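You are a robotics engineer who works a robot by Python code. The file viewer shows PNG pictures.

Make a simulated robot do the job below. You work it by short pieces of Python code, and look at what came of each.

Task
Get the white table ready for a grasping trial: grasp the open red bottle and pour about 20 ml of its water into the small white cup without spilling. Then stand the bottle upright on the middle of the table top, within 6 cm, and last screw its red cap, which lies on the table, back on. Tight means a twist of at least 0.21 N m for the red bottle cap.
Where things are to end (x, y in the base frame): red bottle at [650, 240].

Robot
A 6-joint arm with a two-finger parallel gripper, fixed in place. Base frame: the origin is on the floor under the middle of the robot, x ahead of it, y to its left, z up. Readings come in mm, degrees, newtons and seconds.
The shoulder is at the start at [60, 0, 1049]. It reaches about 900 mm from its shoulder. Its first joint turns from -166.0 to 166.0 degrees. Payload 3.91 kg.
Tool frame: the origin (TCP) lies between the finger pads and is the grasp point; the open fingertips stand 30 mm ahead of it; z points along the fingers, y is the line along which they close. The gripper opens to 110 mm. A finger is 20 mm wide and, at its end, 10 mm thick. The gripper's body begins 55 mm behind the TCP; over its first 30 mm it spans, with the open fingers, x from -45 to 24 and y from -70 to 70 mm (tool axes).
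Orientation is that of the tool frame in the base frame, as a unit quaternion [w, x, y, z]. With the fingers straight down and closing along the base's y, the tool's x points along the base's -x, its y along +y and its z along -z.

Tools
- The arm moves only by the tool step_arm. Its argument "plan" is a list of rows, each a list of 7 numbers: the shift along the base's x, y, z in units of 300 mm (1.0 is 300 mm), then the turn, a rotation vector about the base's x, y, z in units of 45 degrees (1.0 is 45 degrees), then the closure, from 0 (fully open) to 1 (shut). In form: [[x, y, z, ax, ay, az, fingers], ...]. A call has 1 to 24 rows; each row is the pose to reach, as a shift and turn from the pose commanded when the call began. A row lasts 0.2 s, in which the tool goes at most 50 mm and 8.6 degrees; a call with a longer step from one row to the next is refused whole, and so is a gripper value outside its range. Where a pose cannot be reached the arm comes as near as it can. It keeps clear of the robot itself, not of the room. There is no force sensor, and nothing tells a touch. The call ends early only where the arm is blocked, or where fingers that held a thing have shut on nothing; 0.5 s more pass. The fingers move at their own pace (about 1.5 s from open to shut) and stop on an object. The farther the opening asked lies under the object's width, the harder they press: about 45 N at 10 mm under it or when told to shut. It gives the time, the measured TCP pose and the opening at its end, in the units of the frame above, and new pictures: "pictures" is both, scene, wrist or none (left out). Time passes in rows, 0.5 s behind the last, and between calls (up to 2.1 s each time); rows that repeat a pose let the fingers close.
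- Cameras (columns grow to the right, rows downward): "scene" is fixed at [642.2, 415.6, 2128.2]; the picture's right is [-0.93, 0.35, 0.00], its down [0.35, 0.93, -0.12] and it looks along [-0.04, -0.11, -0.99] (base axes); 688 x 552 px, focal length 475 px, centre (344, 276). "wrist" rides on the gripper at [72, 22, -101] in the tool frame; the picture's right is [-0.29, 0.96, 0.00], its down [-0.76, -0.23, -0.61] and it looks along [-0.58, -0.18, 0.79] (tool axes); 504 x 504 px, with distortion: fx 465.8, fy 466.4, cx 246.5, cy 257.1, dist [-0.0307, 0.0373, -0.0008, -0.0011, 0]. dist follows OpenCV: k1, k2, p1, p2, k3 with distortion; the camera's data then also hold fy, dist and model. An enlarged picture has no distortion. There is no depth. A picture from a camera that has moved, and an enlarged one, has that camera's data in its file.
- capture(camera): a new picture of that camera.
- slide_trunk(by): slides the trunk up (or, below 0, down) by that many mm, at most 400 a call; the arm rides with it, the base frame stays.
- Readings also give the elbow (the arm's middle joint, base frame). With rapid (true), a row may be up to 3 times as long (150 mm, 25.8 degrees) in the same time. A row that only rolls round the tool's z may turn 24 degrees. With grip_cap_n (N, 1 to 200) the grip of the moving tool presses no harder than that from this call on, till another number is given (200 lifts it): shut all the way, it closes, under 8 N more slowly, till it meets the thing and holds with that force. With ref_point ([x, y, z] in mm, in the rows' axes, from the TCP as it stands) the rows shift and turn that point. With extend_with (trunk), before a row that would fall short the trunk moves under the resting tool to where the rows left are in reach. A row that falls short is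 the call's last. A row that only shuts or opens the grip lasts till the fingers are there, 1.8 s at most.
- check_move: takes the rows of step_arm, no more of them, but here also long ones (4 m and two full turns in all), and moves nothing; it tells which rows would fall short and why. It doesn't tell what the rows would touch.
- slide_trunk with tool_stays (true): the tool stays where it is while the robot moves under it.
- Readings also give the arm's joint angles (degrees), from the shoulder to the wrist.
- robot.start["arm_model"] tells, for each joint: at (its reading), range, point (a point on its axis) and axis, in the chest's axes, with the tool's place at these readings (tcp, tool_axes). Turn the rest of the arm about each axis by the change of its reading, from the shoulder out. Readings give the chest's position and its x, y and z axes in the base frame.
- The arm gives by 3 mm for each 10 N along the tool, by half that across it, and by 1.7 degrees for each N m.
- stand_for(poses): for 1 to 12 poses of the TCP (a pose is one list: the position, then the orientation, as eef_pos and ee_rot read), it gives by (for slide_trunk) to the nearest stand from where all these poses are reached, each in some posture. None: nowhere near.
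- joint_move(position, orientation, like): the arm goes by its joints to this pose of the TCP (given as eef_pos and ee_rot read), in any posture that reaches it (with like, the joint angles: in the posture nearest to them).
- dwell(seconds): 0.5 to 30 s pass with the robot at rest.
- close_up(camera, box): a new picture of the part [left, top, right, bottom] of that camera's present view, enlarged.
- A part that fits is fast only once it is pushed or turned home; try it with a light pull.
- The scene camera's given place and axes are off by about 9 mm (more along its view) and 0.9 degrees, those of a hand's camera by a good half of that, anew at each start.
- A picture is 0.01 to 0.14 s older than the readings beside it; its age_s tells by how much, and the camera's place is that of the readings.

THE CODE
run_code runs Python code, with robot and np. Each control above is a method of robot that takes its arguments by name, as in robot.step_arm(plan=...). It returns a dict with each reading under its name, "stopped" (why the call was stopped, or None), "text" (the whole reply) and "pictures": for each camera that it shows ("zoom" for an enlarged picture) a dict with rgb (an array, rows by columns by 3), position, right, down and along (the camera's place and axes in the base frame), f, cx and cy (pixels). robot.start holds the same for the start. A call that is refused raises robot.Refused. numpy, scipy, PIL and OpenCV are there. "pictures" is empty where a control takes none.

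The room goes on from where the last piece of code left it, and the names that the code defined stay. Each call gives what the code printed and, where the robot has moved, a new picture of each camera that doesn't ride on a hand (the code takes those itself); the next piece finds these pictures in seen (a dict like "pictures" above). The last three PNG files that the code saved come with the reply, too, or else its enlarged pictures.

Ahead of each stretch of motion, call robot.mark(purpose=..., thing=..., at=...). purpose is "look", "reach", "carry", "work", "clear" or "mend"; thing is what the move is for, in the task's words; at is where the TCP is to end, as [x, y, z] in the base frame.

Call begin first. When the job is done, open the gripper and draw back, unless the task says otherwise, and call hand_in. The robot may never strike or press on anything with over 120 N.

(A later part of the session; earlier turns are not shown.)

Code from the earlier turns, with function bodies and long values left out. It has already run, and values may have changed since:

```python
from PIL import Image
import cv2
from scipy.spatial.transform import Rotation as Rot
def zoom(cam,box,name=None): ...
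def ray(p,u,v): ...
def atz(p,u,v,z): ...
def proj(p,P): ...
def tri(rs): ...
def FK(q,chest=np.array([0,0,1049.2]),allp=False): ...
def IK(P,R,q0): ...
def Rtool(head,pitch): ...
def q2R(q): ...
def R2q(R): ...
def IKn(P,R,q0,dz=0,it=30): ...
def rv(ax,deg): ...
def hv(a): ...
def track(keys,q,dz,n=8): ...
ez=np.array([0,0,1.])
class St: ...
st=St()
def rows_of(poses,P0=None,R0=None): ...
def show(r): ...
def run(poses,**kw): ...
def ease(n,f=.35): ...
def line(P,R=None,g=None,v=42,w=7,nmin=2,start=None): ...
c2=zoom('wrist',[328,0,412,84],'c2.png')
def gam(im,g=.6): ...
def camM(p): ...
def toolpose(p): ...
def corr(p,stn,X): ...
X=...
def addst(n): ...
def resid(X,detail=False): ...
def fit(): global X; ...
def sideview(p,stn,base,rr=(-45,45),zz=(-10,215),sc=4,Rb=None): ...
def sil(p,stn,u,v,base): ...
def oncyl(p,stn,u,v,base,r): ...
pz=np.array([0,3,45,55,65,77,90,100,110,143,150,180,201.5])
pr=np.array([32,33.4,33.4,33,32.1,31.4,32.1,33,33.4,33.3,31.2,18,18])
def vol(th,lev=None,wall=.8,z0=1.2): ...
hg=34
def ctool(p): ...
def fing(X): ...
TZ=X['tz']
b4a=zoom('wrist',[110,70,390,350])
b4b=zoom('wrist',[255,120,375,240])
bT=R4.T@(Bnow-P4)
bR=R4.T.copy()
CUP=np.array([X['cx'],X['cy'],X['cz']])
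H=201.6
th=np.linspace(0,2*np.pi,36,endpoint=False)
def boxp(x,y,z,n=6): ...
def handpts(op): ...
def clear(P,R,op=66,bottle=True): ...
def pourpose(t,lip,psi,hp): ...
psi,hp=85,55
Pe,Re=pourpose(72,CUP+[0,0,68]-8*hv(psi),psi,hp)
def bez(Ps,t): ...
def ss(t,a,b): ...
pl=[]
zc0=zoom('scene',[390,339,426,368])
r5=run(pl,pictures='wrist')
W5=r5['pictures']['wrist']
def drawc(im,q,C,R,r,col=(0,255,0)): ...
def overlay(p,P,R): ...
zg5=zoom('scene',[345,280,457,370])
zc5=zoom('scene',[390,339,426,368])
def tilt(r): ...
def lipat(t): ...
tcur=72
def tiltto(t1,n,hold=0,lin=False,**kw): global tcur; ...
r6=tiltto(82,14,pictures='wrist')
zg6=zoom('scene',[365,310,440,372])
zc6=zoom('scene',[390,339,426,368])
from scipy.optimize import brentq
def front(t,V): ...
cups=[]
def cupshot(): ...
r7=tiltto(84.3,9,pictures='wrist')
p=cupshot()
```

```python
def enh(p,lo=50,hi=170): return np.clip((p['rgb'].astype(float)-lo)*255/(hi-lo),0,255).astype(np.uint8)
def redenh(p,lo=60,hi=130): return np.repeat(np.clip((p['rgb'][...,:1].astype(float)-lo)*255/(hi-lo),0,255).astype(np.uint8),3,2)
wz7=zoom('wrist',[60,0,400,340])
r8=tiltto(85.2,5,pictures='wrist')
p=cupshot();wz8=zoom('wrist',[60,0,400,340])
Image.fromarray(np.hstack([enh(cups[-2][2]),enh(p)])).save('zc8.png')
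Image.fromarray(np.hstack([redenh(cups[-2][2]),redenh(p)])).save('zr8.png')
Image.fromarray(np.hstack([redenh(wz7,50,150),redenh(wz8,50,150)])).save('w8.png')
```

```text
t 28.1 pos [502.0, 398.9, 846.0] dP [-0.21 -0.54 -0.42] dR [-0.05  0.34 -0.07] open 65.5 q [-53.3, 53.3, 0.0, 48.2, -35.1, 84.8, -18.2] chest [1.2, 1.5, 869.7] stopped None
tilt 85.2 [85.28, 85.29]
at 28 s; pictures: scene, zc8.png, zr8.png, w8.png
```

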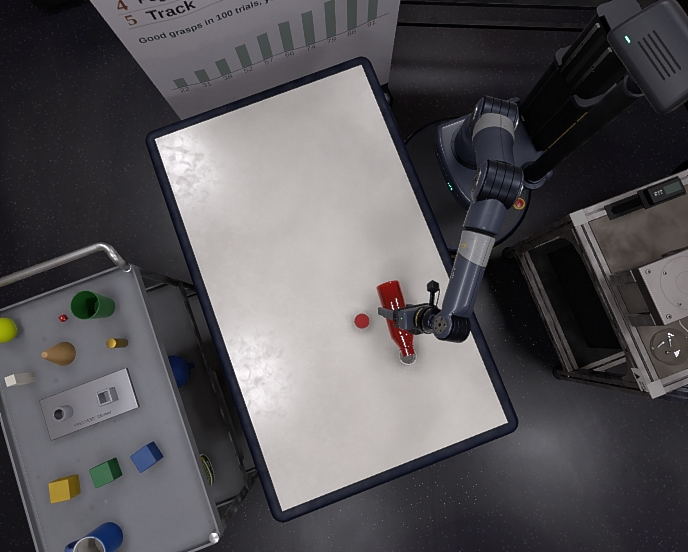

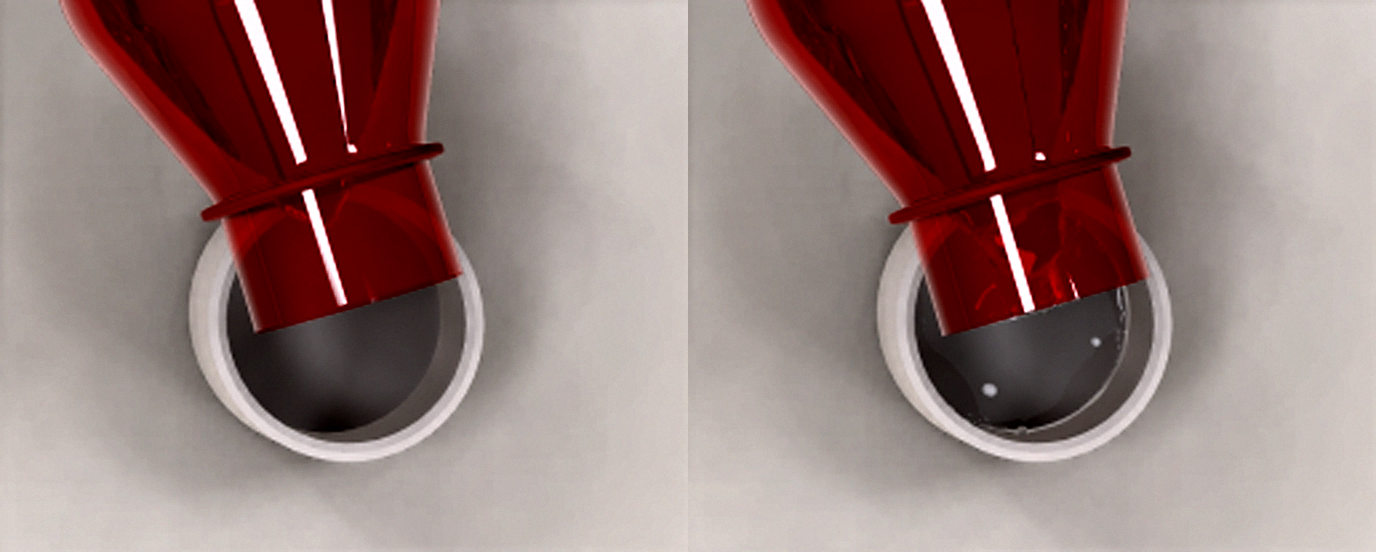

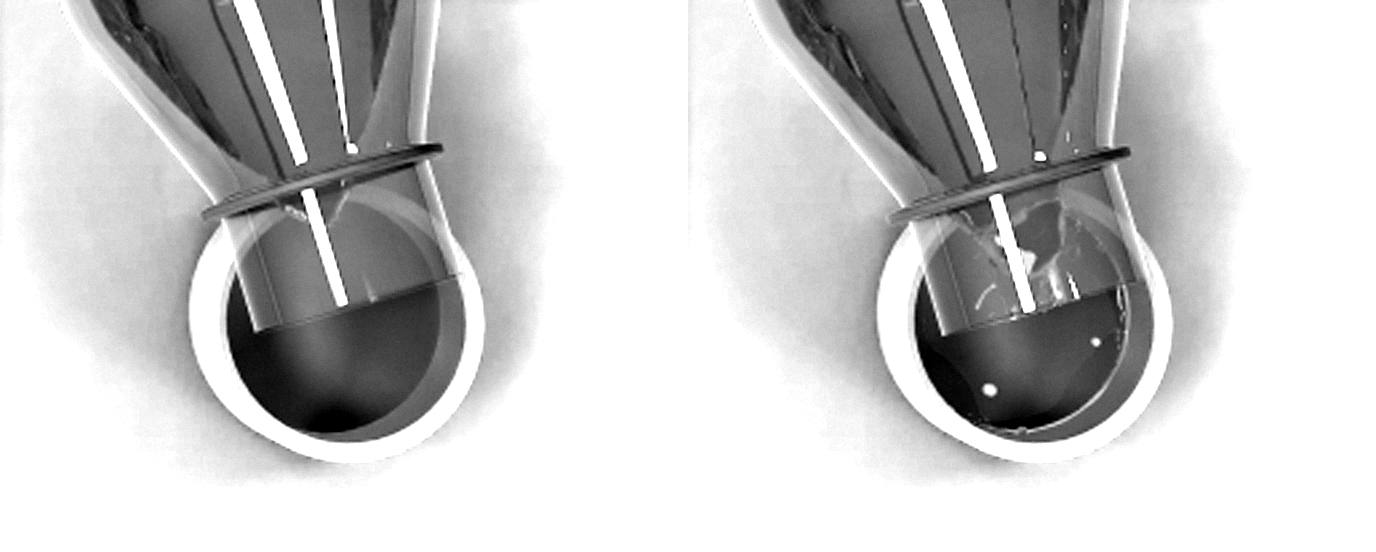

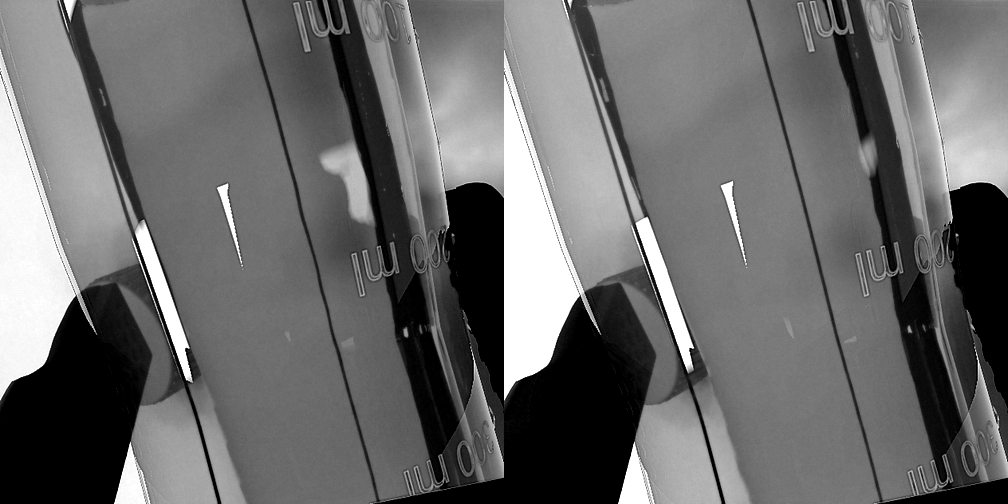

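```python
from scipy.ndimage import map_coordinates,gaussian_filter1d
p=cupshot()
def wallmap(p,az=(95,175),zz=np.arange(-6,44,.25)):
    q=corr(p,'s',X);a=np.radians(np.arange(*az,.5));A,Zz=np.meshgrid(a,zz);r=20.44-(34.6-Zz)*.02
    uv=proj(q,np.c_[(CUP[0]+r*np.cos(A)).ravel(),(CUP[1]+r*np.sin(A)).ravel(),TZ+Zz.ravel()])
    return map_coordinates(p['rgb'].mean(2),[uv[:,1],uv[:,0]],order=1).reshape(A.shape),zz
def wallfig(ps,name):
    cols=[]
    for p in ps:
        m,zz=wallmap(p);im=np.clip((m[::-1]-60)*255/70,0,255).astype(np.uint8);im=cv2.cvtColor(cv2.resize(im,(240,600)),cv2.COLOR_GRAY2RGB)
        pr_=m[:,30:140].mean(1)[::-1];pts=np.c_[(pr_-60)*3,np.arange(len(zz))*3+1].astype(np.int32);cv2.polylines(im,[pts],False,(255,0,0))
        for z in range(0,41,5): cv2.putText(im,'_%d'%z,(0,int((43.75-z)*12)),0,.4,(0,200,255))
        cols.append(im)
    Image.fromarray(np.hstack(cols)).save(name)
wallfig([zc0]+[c[2] for c in cups],'wall.png')
Image.fromarray(enh(p)).save('zc9.png')
# the floor of the cup from the earlier wrist view
for uv in ((160,127),(240,110),(300,80),(335,50)):
    o,d=ray(corr(c2,2,X),*uv);o=o-[CUP[0],CUP[1],TZ];a=d[:2]@d[:2];b=o[:2]@d[:2];c=o[:2]@o[:2]-19.8**2;t=(-b+np.sqrt(max(0,b*b-a*c)))/a;print(o+t*d)
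```

```text
[19.74  1.54  3.12]
[16.23 11.34  3.02]
[10.53 16.77  3.73]
[ 5.61 18.99  4.03]
at 30 s; pictures: wall.png, zc9.png
```

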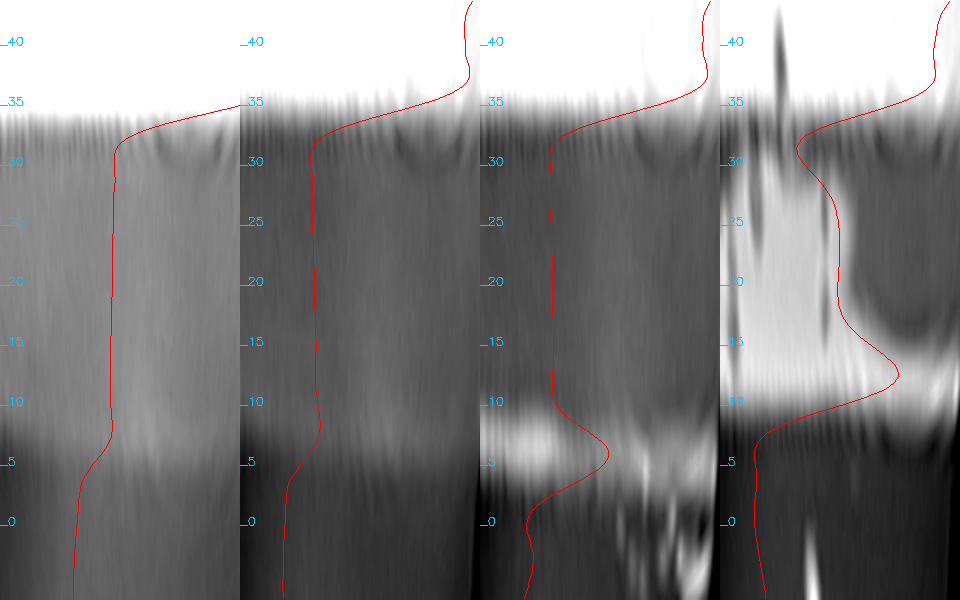

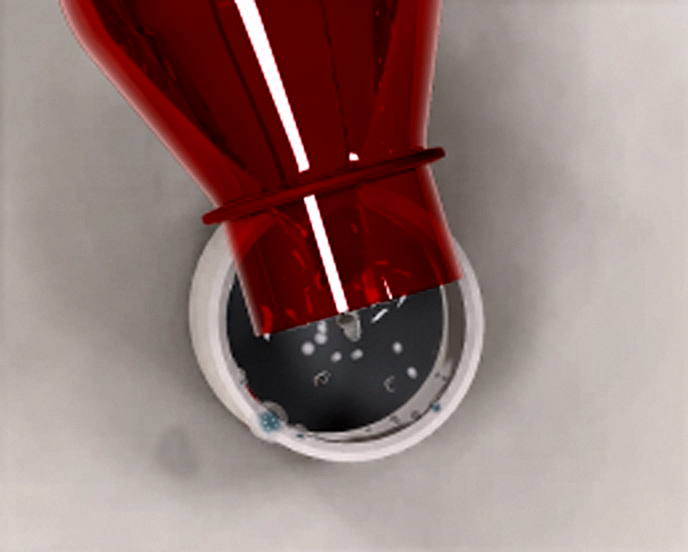

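```python
p=cupshot();wz9=zoom('wrist',[60,0,400,340])
wallfig([c[2] for c in cups],'wall.png')
Image.fromarray(np.hstack([enh(cups[-2][2]),enh(p)])).save('zc9.png')
Image.fromarray(np.hstack([redenh(wz7,50,150),redenh(wz8,50,150),redenh(wz9,50,150)])).save('w8.png')
```

```text
at 33 s; pictures: wall.png, zc9.png, w8.png
```

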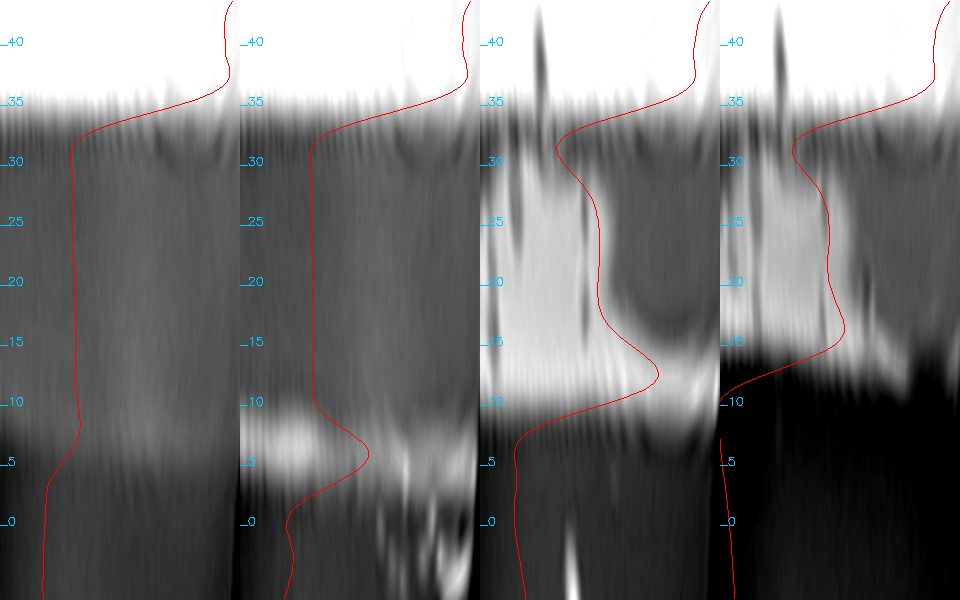

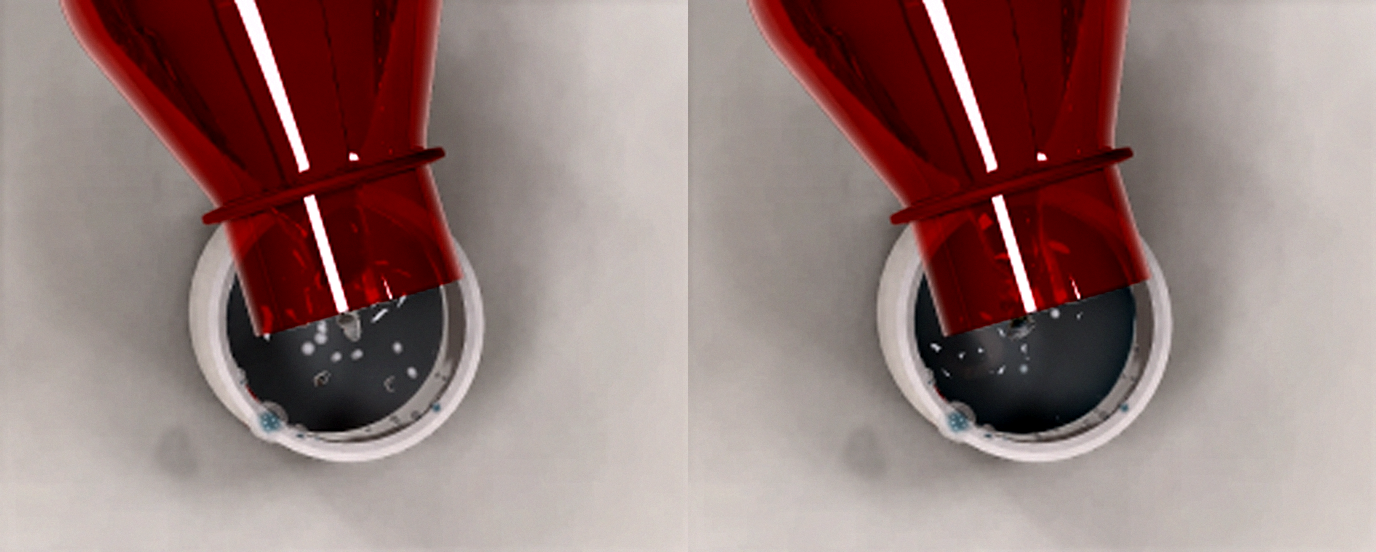

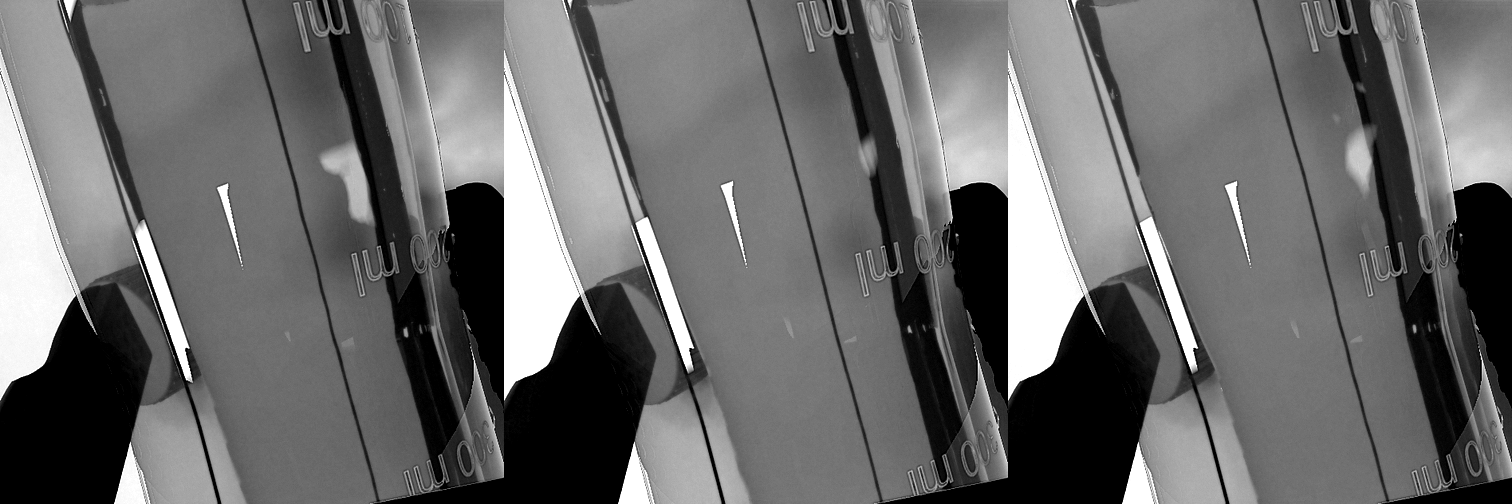

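```python
def darkedge(p,az=(105,140)):
    m,zz=wallmap(p,az);pf=np.median(m,1);g=np.gradient(gaussian_filter1d(pf,3));k=(zz>1)&(zz<28);return float(zz[k][np.argmax(g[k])])
p=cupshot();wz10=zoom('wrist',[60,0,400,340])
print([(darkedge(c[2]),darkedge(c[2],(150,172))) for c in cups])
if darkedge(p)>=17.7:
    r9=tiltto(82,4,pictures='wrist');p=cupshot()
wallfig([c[2] for c in cups[-4:]],'wall.png')
Image.fromarray(np.hstack([enh(cups[-2][2],30),enh(p,30)])).save('zc9.png')
Image.fromarray(np.hstack([redenh(wz8,50,150),redenh(wz9,50,150),redenh(wz10,50,150)])).save('w8.png')
```

```text
[(5.75, 4.75), (3.75, 2.5), (10.0, 9.25), (13.75, 11.75), (16.0, 14.25)]
at 35 s; pictures: wall.png, zc9.png, w8.png
```

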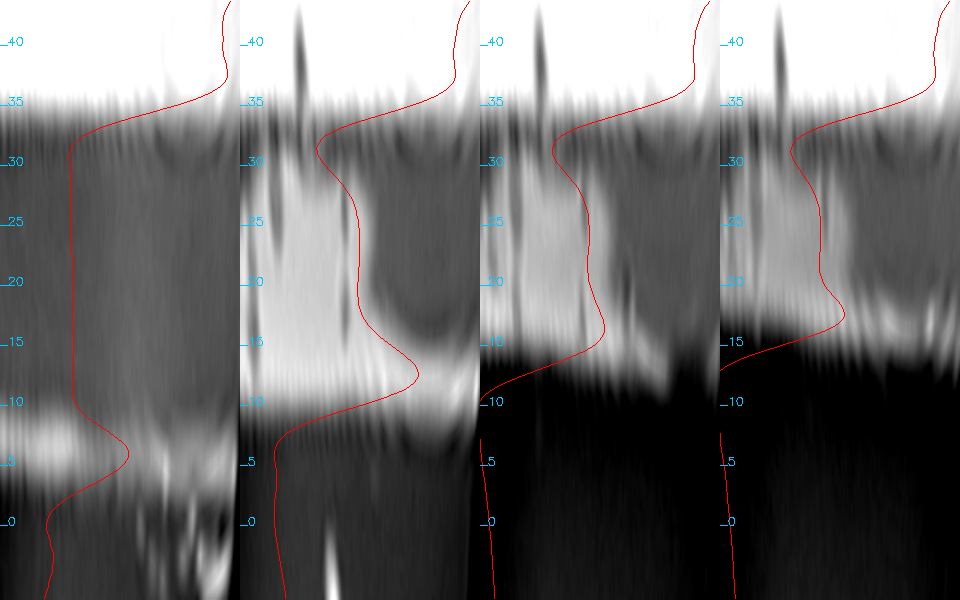

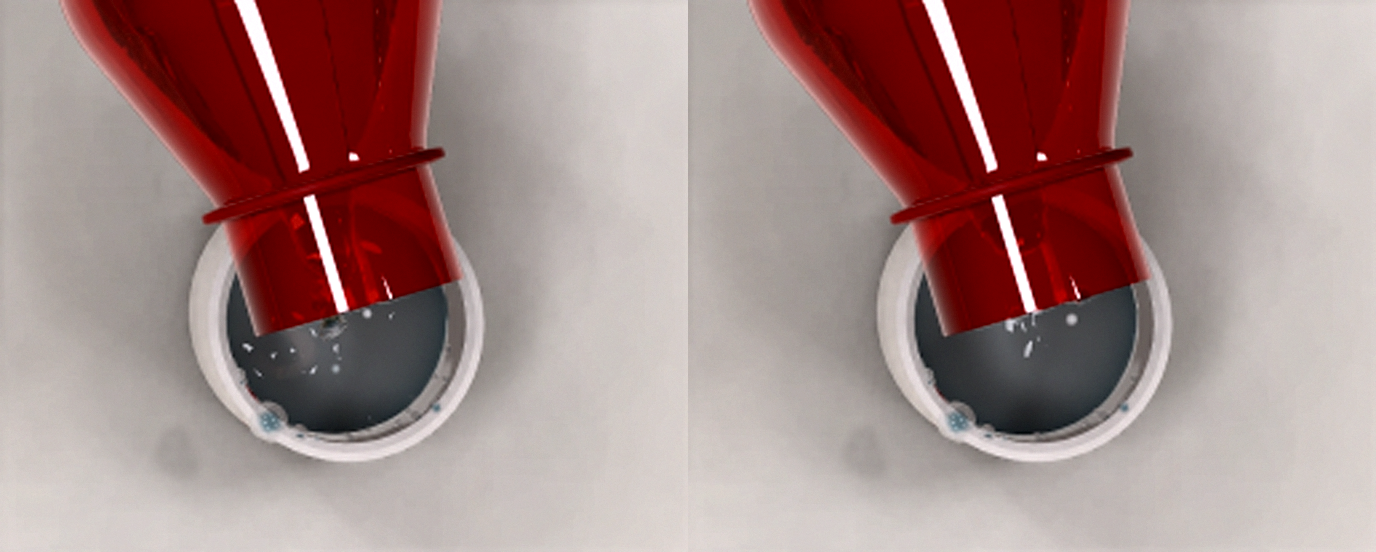

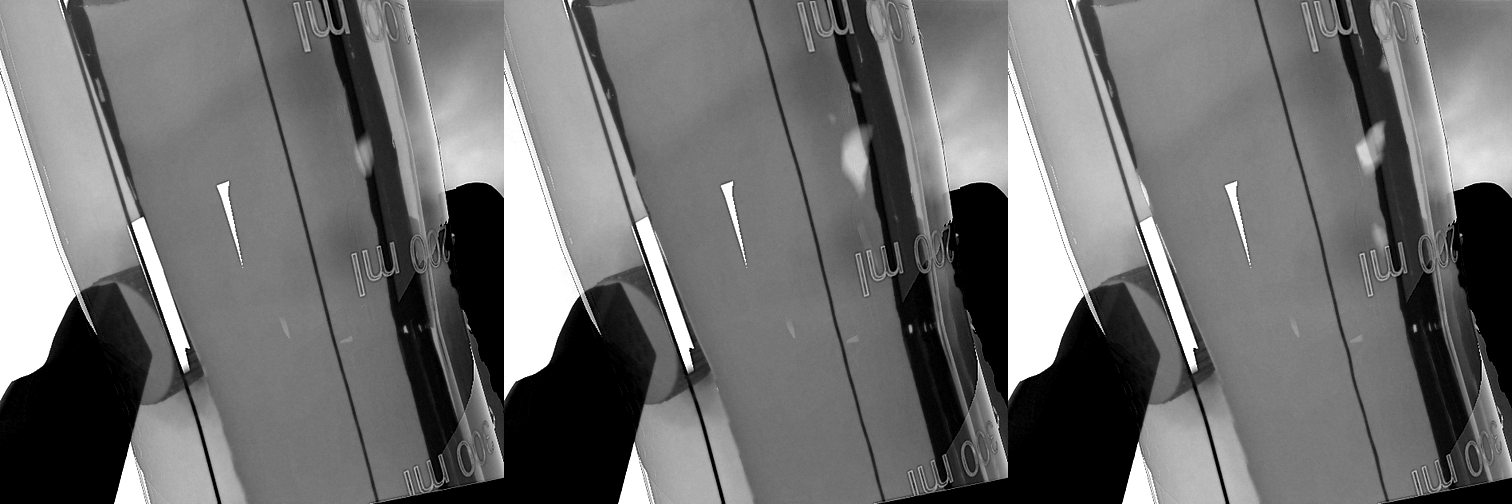

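```python
p=cupshot();e0=darkedge(p);print(e0)
if e0<18.2:
    st.last=robot.dwell(seconds=float(np.clip((18.5-e0)/.42,.5,4)));p=cupshot();print(darkedge(p))
wz11=zoom('wrist',[60,0,400,340])
if darkedge(p)>=17.3:
    r9=tiltto(82,6,pictures='wrist');p=cupshot()
print([(darkedge(c[2]),darkedge(c[2],(150,172))) for c in cups])
wallfig([c[2] for c in cups[-4:]],'wall.png')
Image.fromarray(np.hstack([enh(zc6,30),enh(p,30)])).save('zc9.png')
Image.fromarray(np.hstack([redenh(wz8,50,150),redenh(wz11,50,150)])).save('w8.png')
```

```text
15.75
18.0
t 42.3 pos [501.6, 399.0, 845.7] dP [-0.56  0.08  0.2 ] dR [-0.2  -0.13  0.08] open 65.5 q [-53.0, 51.7, 0.0, 50.6, -34.0, 81.5, -16.7] chest [1.2, 1.4, 869.7] stopped None
tilt 82 [82.18, 82.21]
[(5.75, 4.75), (3.75, 2.5), (10.0, 9.25), (13.75, 11.75), (16.0, 14.25), (15.75, 14.0), (18.0, 15.0), (18.0, 18.5)]
at 42 s; pictures: scene, wall.png, zc9.png, w8.png
```

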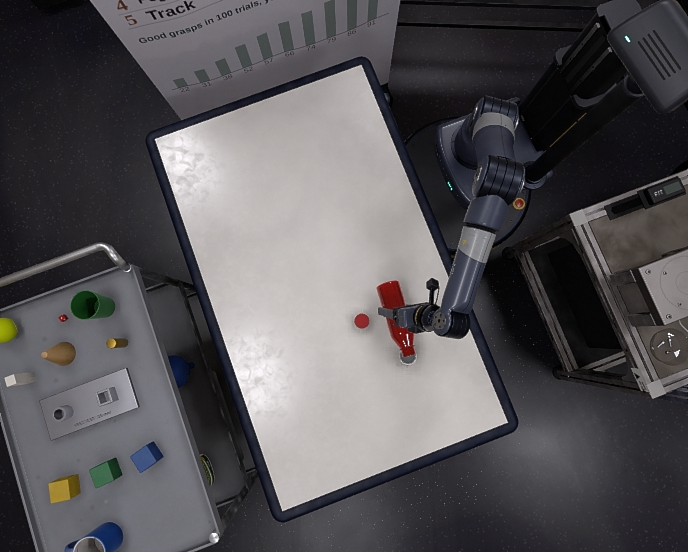

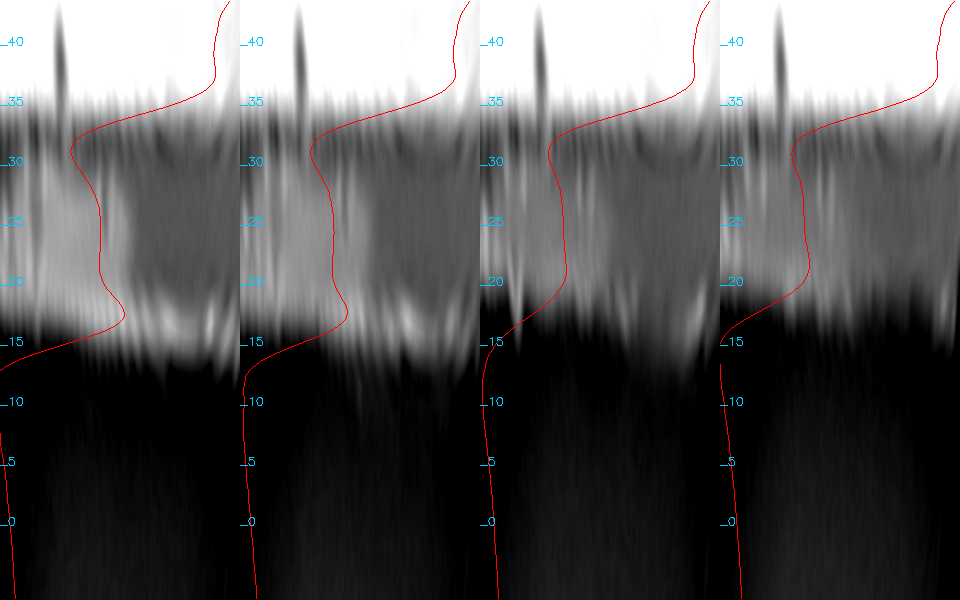

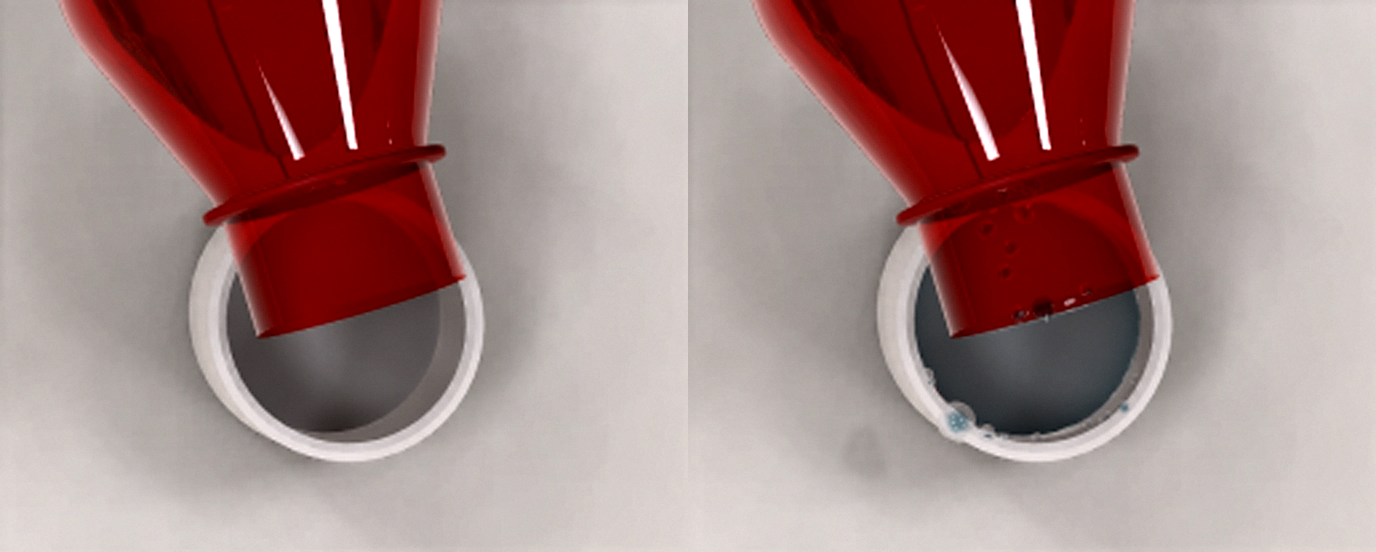

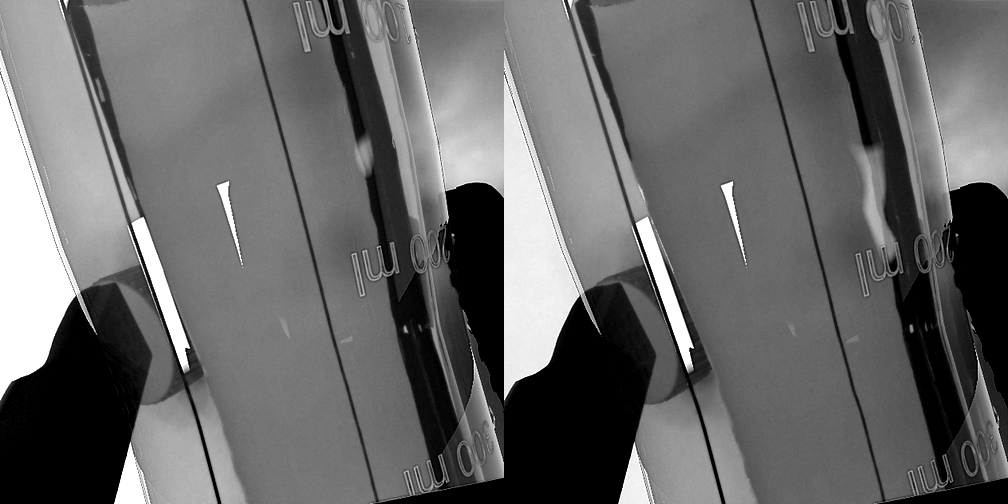

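```python
wz12=zoom('wrist',[60,0,400,340]);W9=robot.capture(camera='wrist')['pictures']['wrist'];p=cupshot();print(darkedge(p),darkedge(p,(150,172)))
def levelmap(p,r,zr=np.arange(38,90,.25),hr=np.arange(-8,12,.04)):
    # picture of the near inner wall as (height over the base centre, place along the axis)
    R=q2R(r['ee_rot']);Rb=R@bR;q=ctool(p);a=Rb[:,2];sd=np.cross(a,ez);sd/=np.linalg.norm(sd);up=np.cross(sd,a)
    if sd@(R@(q['position']-bT))<0: sd=-sd
    Zz,Hh=np.meshgrid(zr,hr);rr=np.interp(Zz,pz,pr)-.8;u=(Hh-Zz*a[2])/up[2];w=np.sqrt(rr**2-u**2)
    Pw=Zz[...,None]*a+u[...,None]*up+w[...,None]*sd
    uv=proj(q,Pw.reshape(-1,3)@R+bT)
    return map_coordinates(p['rgb'][...,0].astype(float),[uv[:,1],uv[:,0]],order=1).reshape(Zz.shape),zr,hr
cols=[]
for p_,r in ((r6['pictures']['wrist'],r6),(wz7,r7),(wz8,r8),(wz10,r8),(wz11,r8),(wz12,r9),(W9,r9)):
    m,zr,hr=levelmap(p_,r);g=np.gradient(gaussian_filter1d(m,4,axis=0),axis=0);k=(zr>77)&(zr<86)
    L=np.median(hr[np.argmax(g[:,k],0)]);t=tilt(r)[0];print(t,round(L,2),round(vol(t,L),1))
    im=cv2.cvtColor(np.clip((m[::-1]-50)*2.55,0,255).astype(np.uint8),cv2.COLOR_GRAY2RGB)
    for h in range(-6,12,2): cv2.putText(im,'_%d'%h,(0,int((12-h)*25)),0,.4,(0,200,255))
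    cols.append(im)
Image.fromarray(np.hstack(cols)).save('lev.png')
Image.fromarray(np.hstack([redenh(zc6),redenh(p)])).save('zr9.png')
```

```text
18.25 10.75
82.03 1.68 161.8
84.02 11.44 298.5
85.28 9.96 305.0
85.28 9.84 303.6
85.28 9.88 304.1
82.18 1.52 162.2
82.18 1.28 159.9
at 43 s; pictures: lev.png, zr9.png
```

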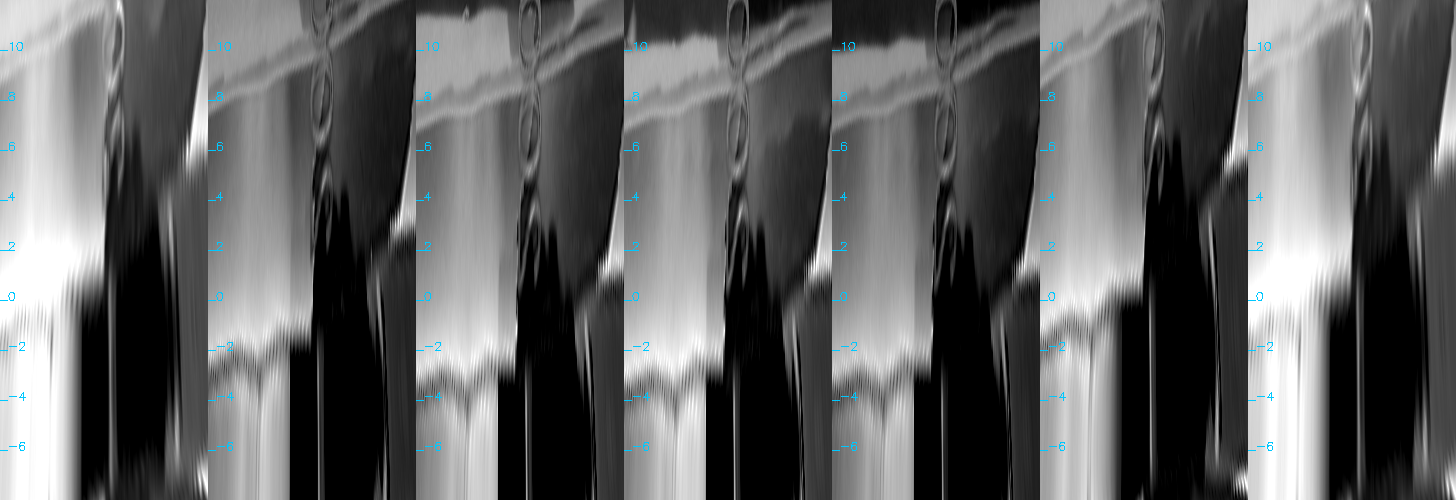

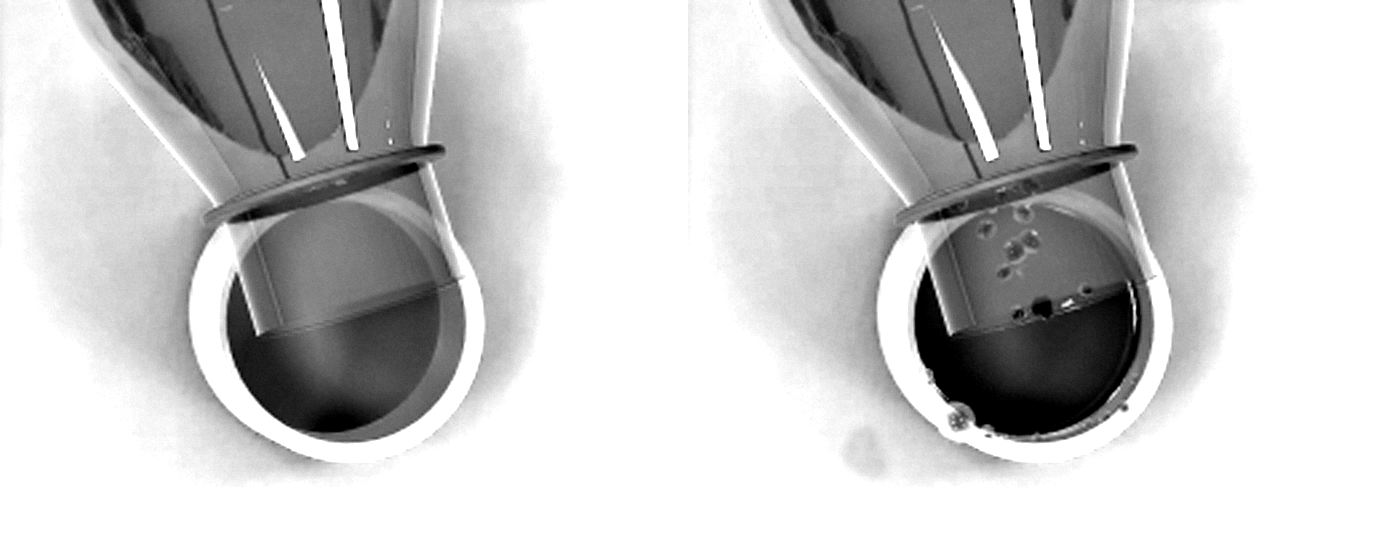

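```python
def levelmap(p,r,zr=np.arange(20,110,.4),hr=np.arange(-8,12,.04)):
    R=q2R(r['ee_rot']);Rb=R@bR;q=ctool(p);a=Rb[:,2];sd=np.cross(a,ez);sd/=np.linalg.norm(sd);up=np.cross(sd,a)
    if sd@(R@(q['position']-bT))>0: sd=-sd
    Zz,Hh=np.meshgrid(zr,hr);rr=np.interp(Zz,pz,pr)-.8;u=(Hh-Zz*a[2])/up[2];w=np.sqrt(rr**2-u**2)
    Pw=Zz[...,None]*a+u[...,None]*up+w[...,None]*sd
    uv=proj(q,Pw.reshape(-1,3)@R+bT)
    return map_coordinates(p['rgb'][...,0].astype(float),[uv[:,1],uv[:,0]],order=1).reshape(Zz.shape),zr,hr
cols=[]
for p_,r in ((r6['pictures']['wrist'],r6),(wz7,r7),(wz8,r8),(wz10,r8),(wz11,r8),(wz12,r9),(W9,r9)):
    m,zr,hr=levelmap(p_,r);g=np.gradient(gaussian_filter1d(m,4,axis=0),axis=0);k=(zr>88)&(zr<104)
    L=np.median(hr[np.argmax(g[:,k],0)]);t=tilt(r)[0];print(t,round(L,2),round(vol(t,L),1))
    im=cv2.cvtColor(np.clip((m[::-1]-50)*2.,0,255).astype(np.uint8),cv2.COLOR_GRAY2RGB)
    for h in range(-6,12,2): cv2.putText(im,'_%d'%h,(0,int((12-h)*25)),0,.4,(0,200,255))
    cols.append(im)
Image.fromarray(np.hstack(cols)).save('lev.png')
```

```text
82.03 7.04 215.7
84.02 9.86 280.4
85.28 7.58 277.4
85.28 7.6 277.7
85.28 7.6 277.7
82.18 4.38 190.6
82.18 4.42 191.0
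at 43 s; pictures: lev.png
```

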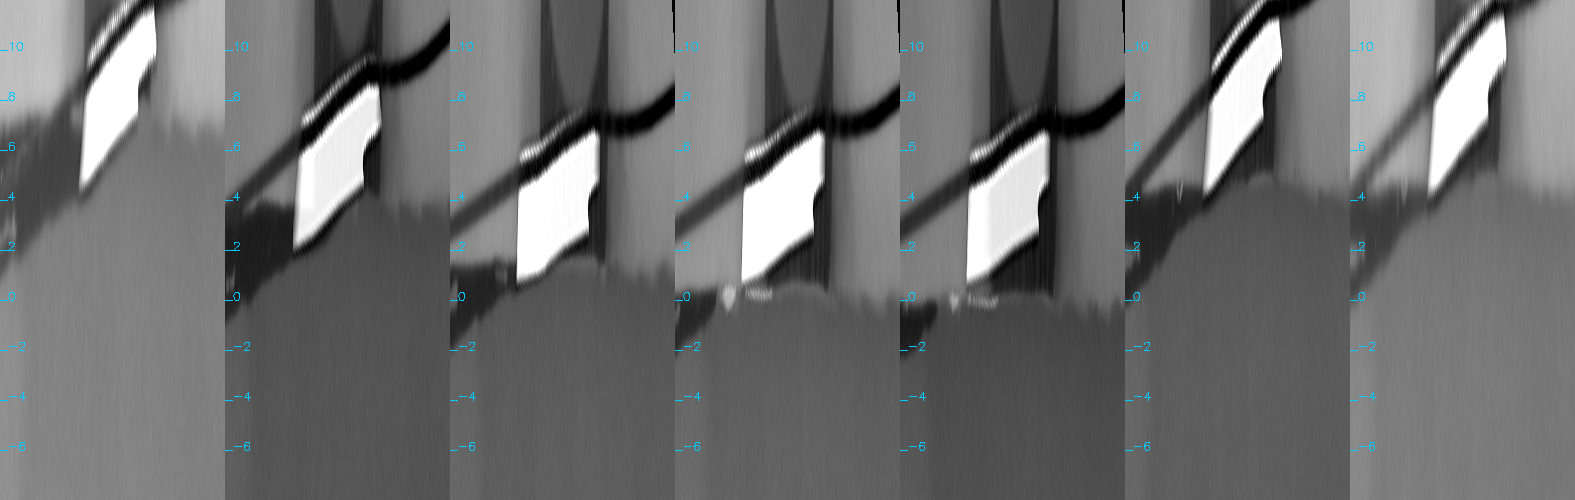

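```python
for p_,r,L0 in ((r6['pictures']['wrist'],r6,7),(wz7,r7,3.7),(r7['pictures']['wrist'],r7,3.7),(wz8,r8,1.2),(wz9,r8,.3),(wz10,r8,0),(wz11,r8,-.2),(wz12,r9,4.4),(W9,r9,4.4),(r9['pictures']['wrist'],r9,4.4)):
    o=[]
    for rr_ in (r,dict(r,ee_rot=R2q(Rot.from_rotvec(np.radians([-.19,.09,0])).as_matrix()@FK(r['joint angles'])[1]))):
        m,zr,hr=levelmap(p_,rr_);g=np.gradient(gaussian_filter1d(m,4,axis=0),axis=0);g[np.abs(hr-L0)>1.3]=0;k=(zr>84)&(zr<108)
        L=np.median(hr[np.argmax(g[:,k],0)]);t=tilt(rr_)[0];o+=[t,round(L,2),round(vol(t,L),1)]
    print(np.array(o))
Image.fromarray(np.hstack([gam(r6['pictures']['wrist']['rgb']),gam(W9['rgb'])])).save('w69.png')
```

```text
[ 82.03   7.   215.3   82.02   7.   215.1 ]
[ 84.02   3.84 212.8   84.06   3.72 212.1 ]
[ 84.02   3.82 212.6   84.06   3.72 212.1 ]
[ 85.28   1.18 204.8   85.29   1.22 205.4 ]
[ 85.28   0.2  194.1   85.29   0.24 194.7 ]
[ 85.28   0.12 193.2   85.29   0.16 193.8 ]
[ 85.28  -0.2  189.8   85.29  -0.16 190.4 ]
[ 82.18   4.4  190.8   82.21   4.32 190.4 ]
[ 82.18   4.42 191.    82.21   4.32 190.4 ]
[ 82.18   4.32 190.    82.21   4.22 189.4 ]
at 43 s; pictures: w69.png
```

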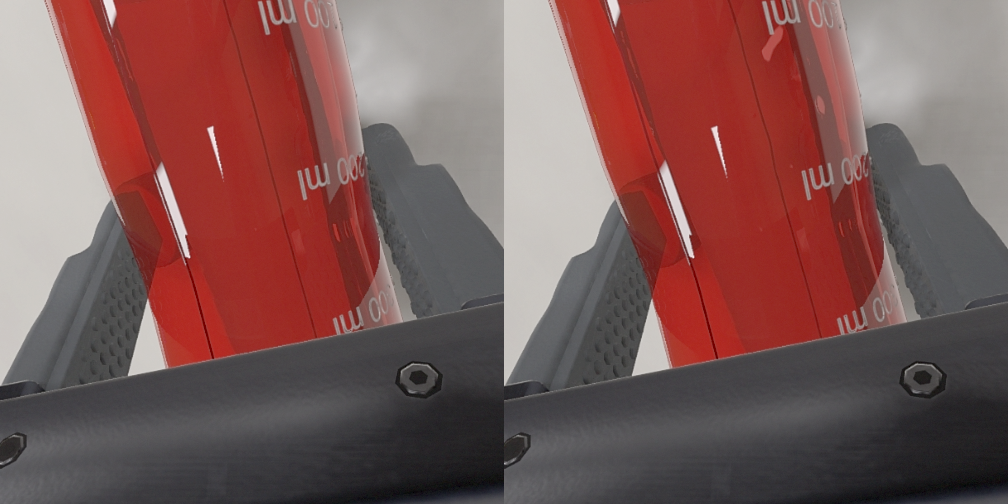

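```python
TGT=np.array([650,240,TZ]);ht=55
Rp=rv(ez,ht-hg)@bR.T;Pp=TGT-Rp@bT
Pa=Pp+[0,0,0]
pl=[];q=r9['joint angles'];N=24
tt=ease(N,.42)
P0_=st.P.copy()
for i,t in enumerate(tt):
    u=(i+1)/N
    P=bez([P0_,P0_+[0,-5,70],P0_+[10,-25,110],Pp+[-15,15,75],Pp+[0,0,50],Pp+[0,0,9]],t)
    tl=82*(1-ss(u,0,.85))
    R=rv(hv(psi+90),tl)@rv(ez,hp-hg)@bR.T
    pl.append((P,R,1.));q,e=IKn(P,R,q,-180);c=clear(P,R)
    print(i,round(tl),P.round(),q.round(),round(e,1),{k:min(v) for k,v in c.items()},(P+R@(bT+bR@[0,0,H])+17.5*rv(hv(psi+90),tl)@hv(psi)-CUP).round())
print(robot.check_move(plan=rows_of(pl))['text'])
```

```text
0 81 [502. 399. 847.] [-53.  52.   0.  50. -34.  81. -17.] 0.0 {'fing': 17, 'body': 71, 'cam': 125, 'wrist': 118, 'bot': 16} [-0. -3. 27.]
1 80 [502. 398. 852.] [-53.  51.   0.  51. -33.  80. -16.] 0.0 {'fing': 21, 'body': 77, 'cam': 130, 'wrist': 124, 'bot': 19} [-0. -3. 35.]
2 77 [502. 398. 860.] [-52.  49.   0.  52. -32.  78. -16.] 0.0 {'fing': 29, 'body': 87, 'cam': 136, 'wrist': 135, 'bot': 23} [-0. -4. 48.]
3 74 [503. 396. 869.] [-51.  47.   0.  54. -30.  76. -16.] 0.0 {'fing': 40, 'body': 99, 'cam': 145, 'wrist': 148, 'bot': 29} [ 1. -6. 66.]
4 70 [505. 393. 880.] [-50.  44.   0.  56. -28.  72. -16.] 0.0 {'fing': 52, 'body': 114, 'cam': 155, 'wrist': 164, 'bot': 36} [  2. -10.  86.]
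5 65 [508. 389. 892.] [-49.  41.   0.  59. -25.  68. -16.] 0.0 {'fing': 64, 'body': 127, 'cam': 162, 'wrist': 181, 'bot': 43} [  5. -17. 107.]
6 60 [513. 382. 903.] [-47.  38.   0.  62. -22.  64. -16.] 0.0 {'fing': 75, 'body': 137, 'cam': 166, 'wrist': 199, 'bot': 49} [ 10. -27. 129.]
7 54 [521. 372. 913.] [-44.  36.   0.  64. -19.  58. -18.] 0.0 {'fing': 85, 'body': 146, 'cam': 167, 'wrist': 205, 'bot': 55} [ 17. -41. 151.]
8 48 [531. 360. 921.] [-41.  33.   0.  67. -14.  53. -21.] 0.0 {'fing': 94, 'body': 152, 'cam': 166, 'wrist': 208, 'bot': 59} [ 27. -60. 170.]
9 42 [544. 345. 926.] [-37.  31.   0.  70.  -7.  47. -26.] 0.0 {'fing': 101, 'body': 156, 'cam': 162, 'wrist': 208, 'bot': 61} [ 39. -81. 186.]
10 36 [558. 329. 929.] [-33.  30.   0.  73.   1.  41. -32.] 0.0 {'fing': 101, 'body': 158, 'cam': 155, 'wrist': 205, 'bot': 61} [  53. -106.  199.]
11 30 [574. 313. 930.] [-29.  30.   0.  75.  12.  37. -42.] 0.0 {'fing': 101, 'body': 156, 'cam': 146, 'wrist': 199, 'bot': 61} [  68. -132.  208.]
12 25 [589. 296. 928.] [-25.  30.   0.  76.  25.  34. -53.] 0.0 {'fing': 103, 'body': 153, 'cam': 135, 'wrist': 190, 'bot': 59} [  82. -158.  214.]
13 19 [604. 280. 925.] [-21.  31.   0.  77.  39.  33. -66.] 0.0 {'fing': 106, 'body': 148, 'cam': 123, 'wrist': 179, 'bot': 56} [  96. -183.  217.]
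14 14 [617. 267. 919.] [-17.  33.   0.  78.  52.  33. -78.] 0.0 {'fing': 106, 'body': 141, 'cam': 110, 'wrist': 167, 'bot': 52} [ 108. -207.  216.]
15 10 [628. 255. 913.] [-15.  35.   0.  78.  63.  34. -87.] 0.0 {'fing': 103, 'body': 133, 'cam': 96, 'wrist': 155, 'bot': 47} [ 119. -227.  214.]
16 6 [636. 247. 905.] [-13.  36.   0.  79.  72.  36. -95.] 0.0 {'fing': 98, 'body': 124, 'cam': 84, 'wrist': 142, 'bot': 41} [ 126. -243.  209.]
17 3 [642. 241. 898.] [ -11.   38.    0.   79.   78.   38. -100.] 0.0 {'fing': 92, 'body': 116, 'cam': 72, 'wrist': 130, 'bot': 35} [ 131. -255.  203.]
18 1 [645. 237. 890.] [ -10.   39.    0.   79.   82.   39. -104.] 0.0 {'fing': 86, 'body': 108, 'cam': 61, 'wrist': 119, 'bot': 29} [ 134. -263.  196.]
19 0 [647. 236. 883.] [ -10.   40.    0.   80.   85.   40. -107.] 0.0 {'fing': 80, 'body': 100, 'cam': 53, 'wrist': 111, 'bot': 22} [ 136. -267.  190.]
20 0 [648. 235. 878.] [ -10.   41.    0.   80.   86.   40. -108.] 0.0 {'fing': 74, 'body': 95, 'cam': 47, 'wrist': 105, 'bot': 17} [ 137. -268.  184.]
21 0 [648. 234. 873.] [ -10.   41.    0.   80.   87.   40. -109.] 0.0 {'fing': 70, 'body': 90, 'cam': 43, 'wrist': 101, 'bot': 12} [ 137. -268.  180.]
22 0 [648. 234. 870.] [ -10.   42.    0.   80.   87.   40. -110.] 0.0 {'fing': 67, 'body': 87, 'cam': 40, 'wrist': 98, 'bot': 9} [ 137. -268.  177.]
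23 0 [648. 234. 869.] [ -10.   42.    0.   80.   87.   40. -110.] 0.0 {'fing': 66, 'body': 86, 'cam': 39, 'wrist': 97, 'bot': 9} [ 137. -268.  176.]
every row is in reach
at 43 s; pictures: scene
```

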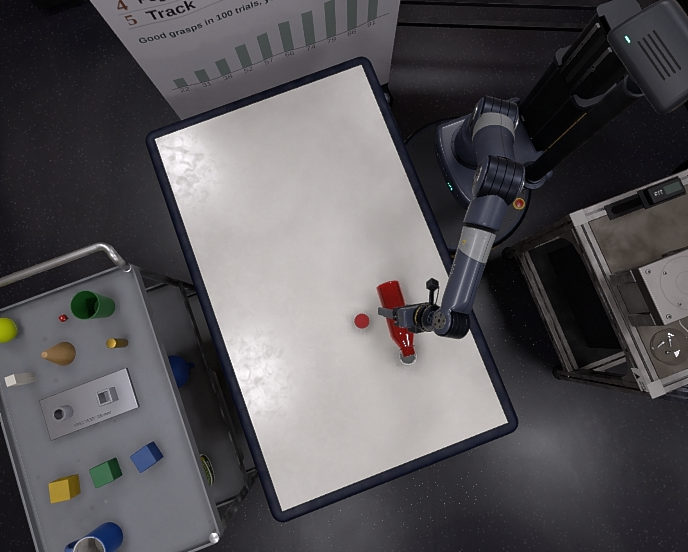

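```python
pl=[]
for i,t in enumerate(tt):
    u=(i+1)/N
    P=bez([P0_,P0_+[0,-5,70],P0_+[10,-25,110],Pp+[-10,10,70],Pp+[0,0,42],Pp+[0,0,-.3]],t)
    pl.append((P,rv(hv(psi+90),82*(1-ss(u,0,.83)))@rv(ez,hp-hg)@bR.T,1.))
robot.mark(purpose='carry',thing='red bottle',at=Pp.round(1).tolist())
r10=run(pl,pictures='wrist');print(tilt(r10))
b10a=zoom('wrist',[110,70,390,350]);b10b=zoom('wrist',[255,120,375,240])
Image.fromarray(np.vstack([np.hstack([gam(b4a['rgb']),gam(b4b['rgb'])]),np.hstack([gam(b10a['rgb']),gam(b10b['rgb'])])])).save('b10.png')
p=cupshot();Image.fromarray(enh(p,30)).save('zc10.png');print(darkedge(p))
```

```text
t 47.8 pos [648.8, 234.0, 860.8] dP [ 0.59 -0.44  0.67] dR [-0.3  -0.02  0.06] open 65.5 q [-9.6, 42.4, 0.0, 80.5, 88.3, 40.0, -111.6] chest [1.5, 0.6, 869.7] stopped None
[0.3, 0.3]
18.75
at 48 s; pictures: scene, b10.png, zc10.png
```

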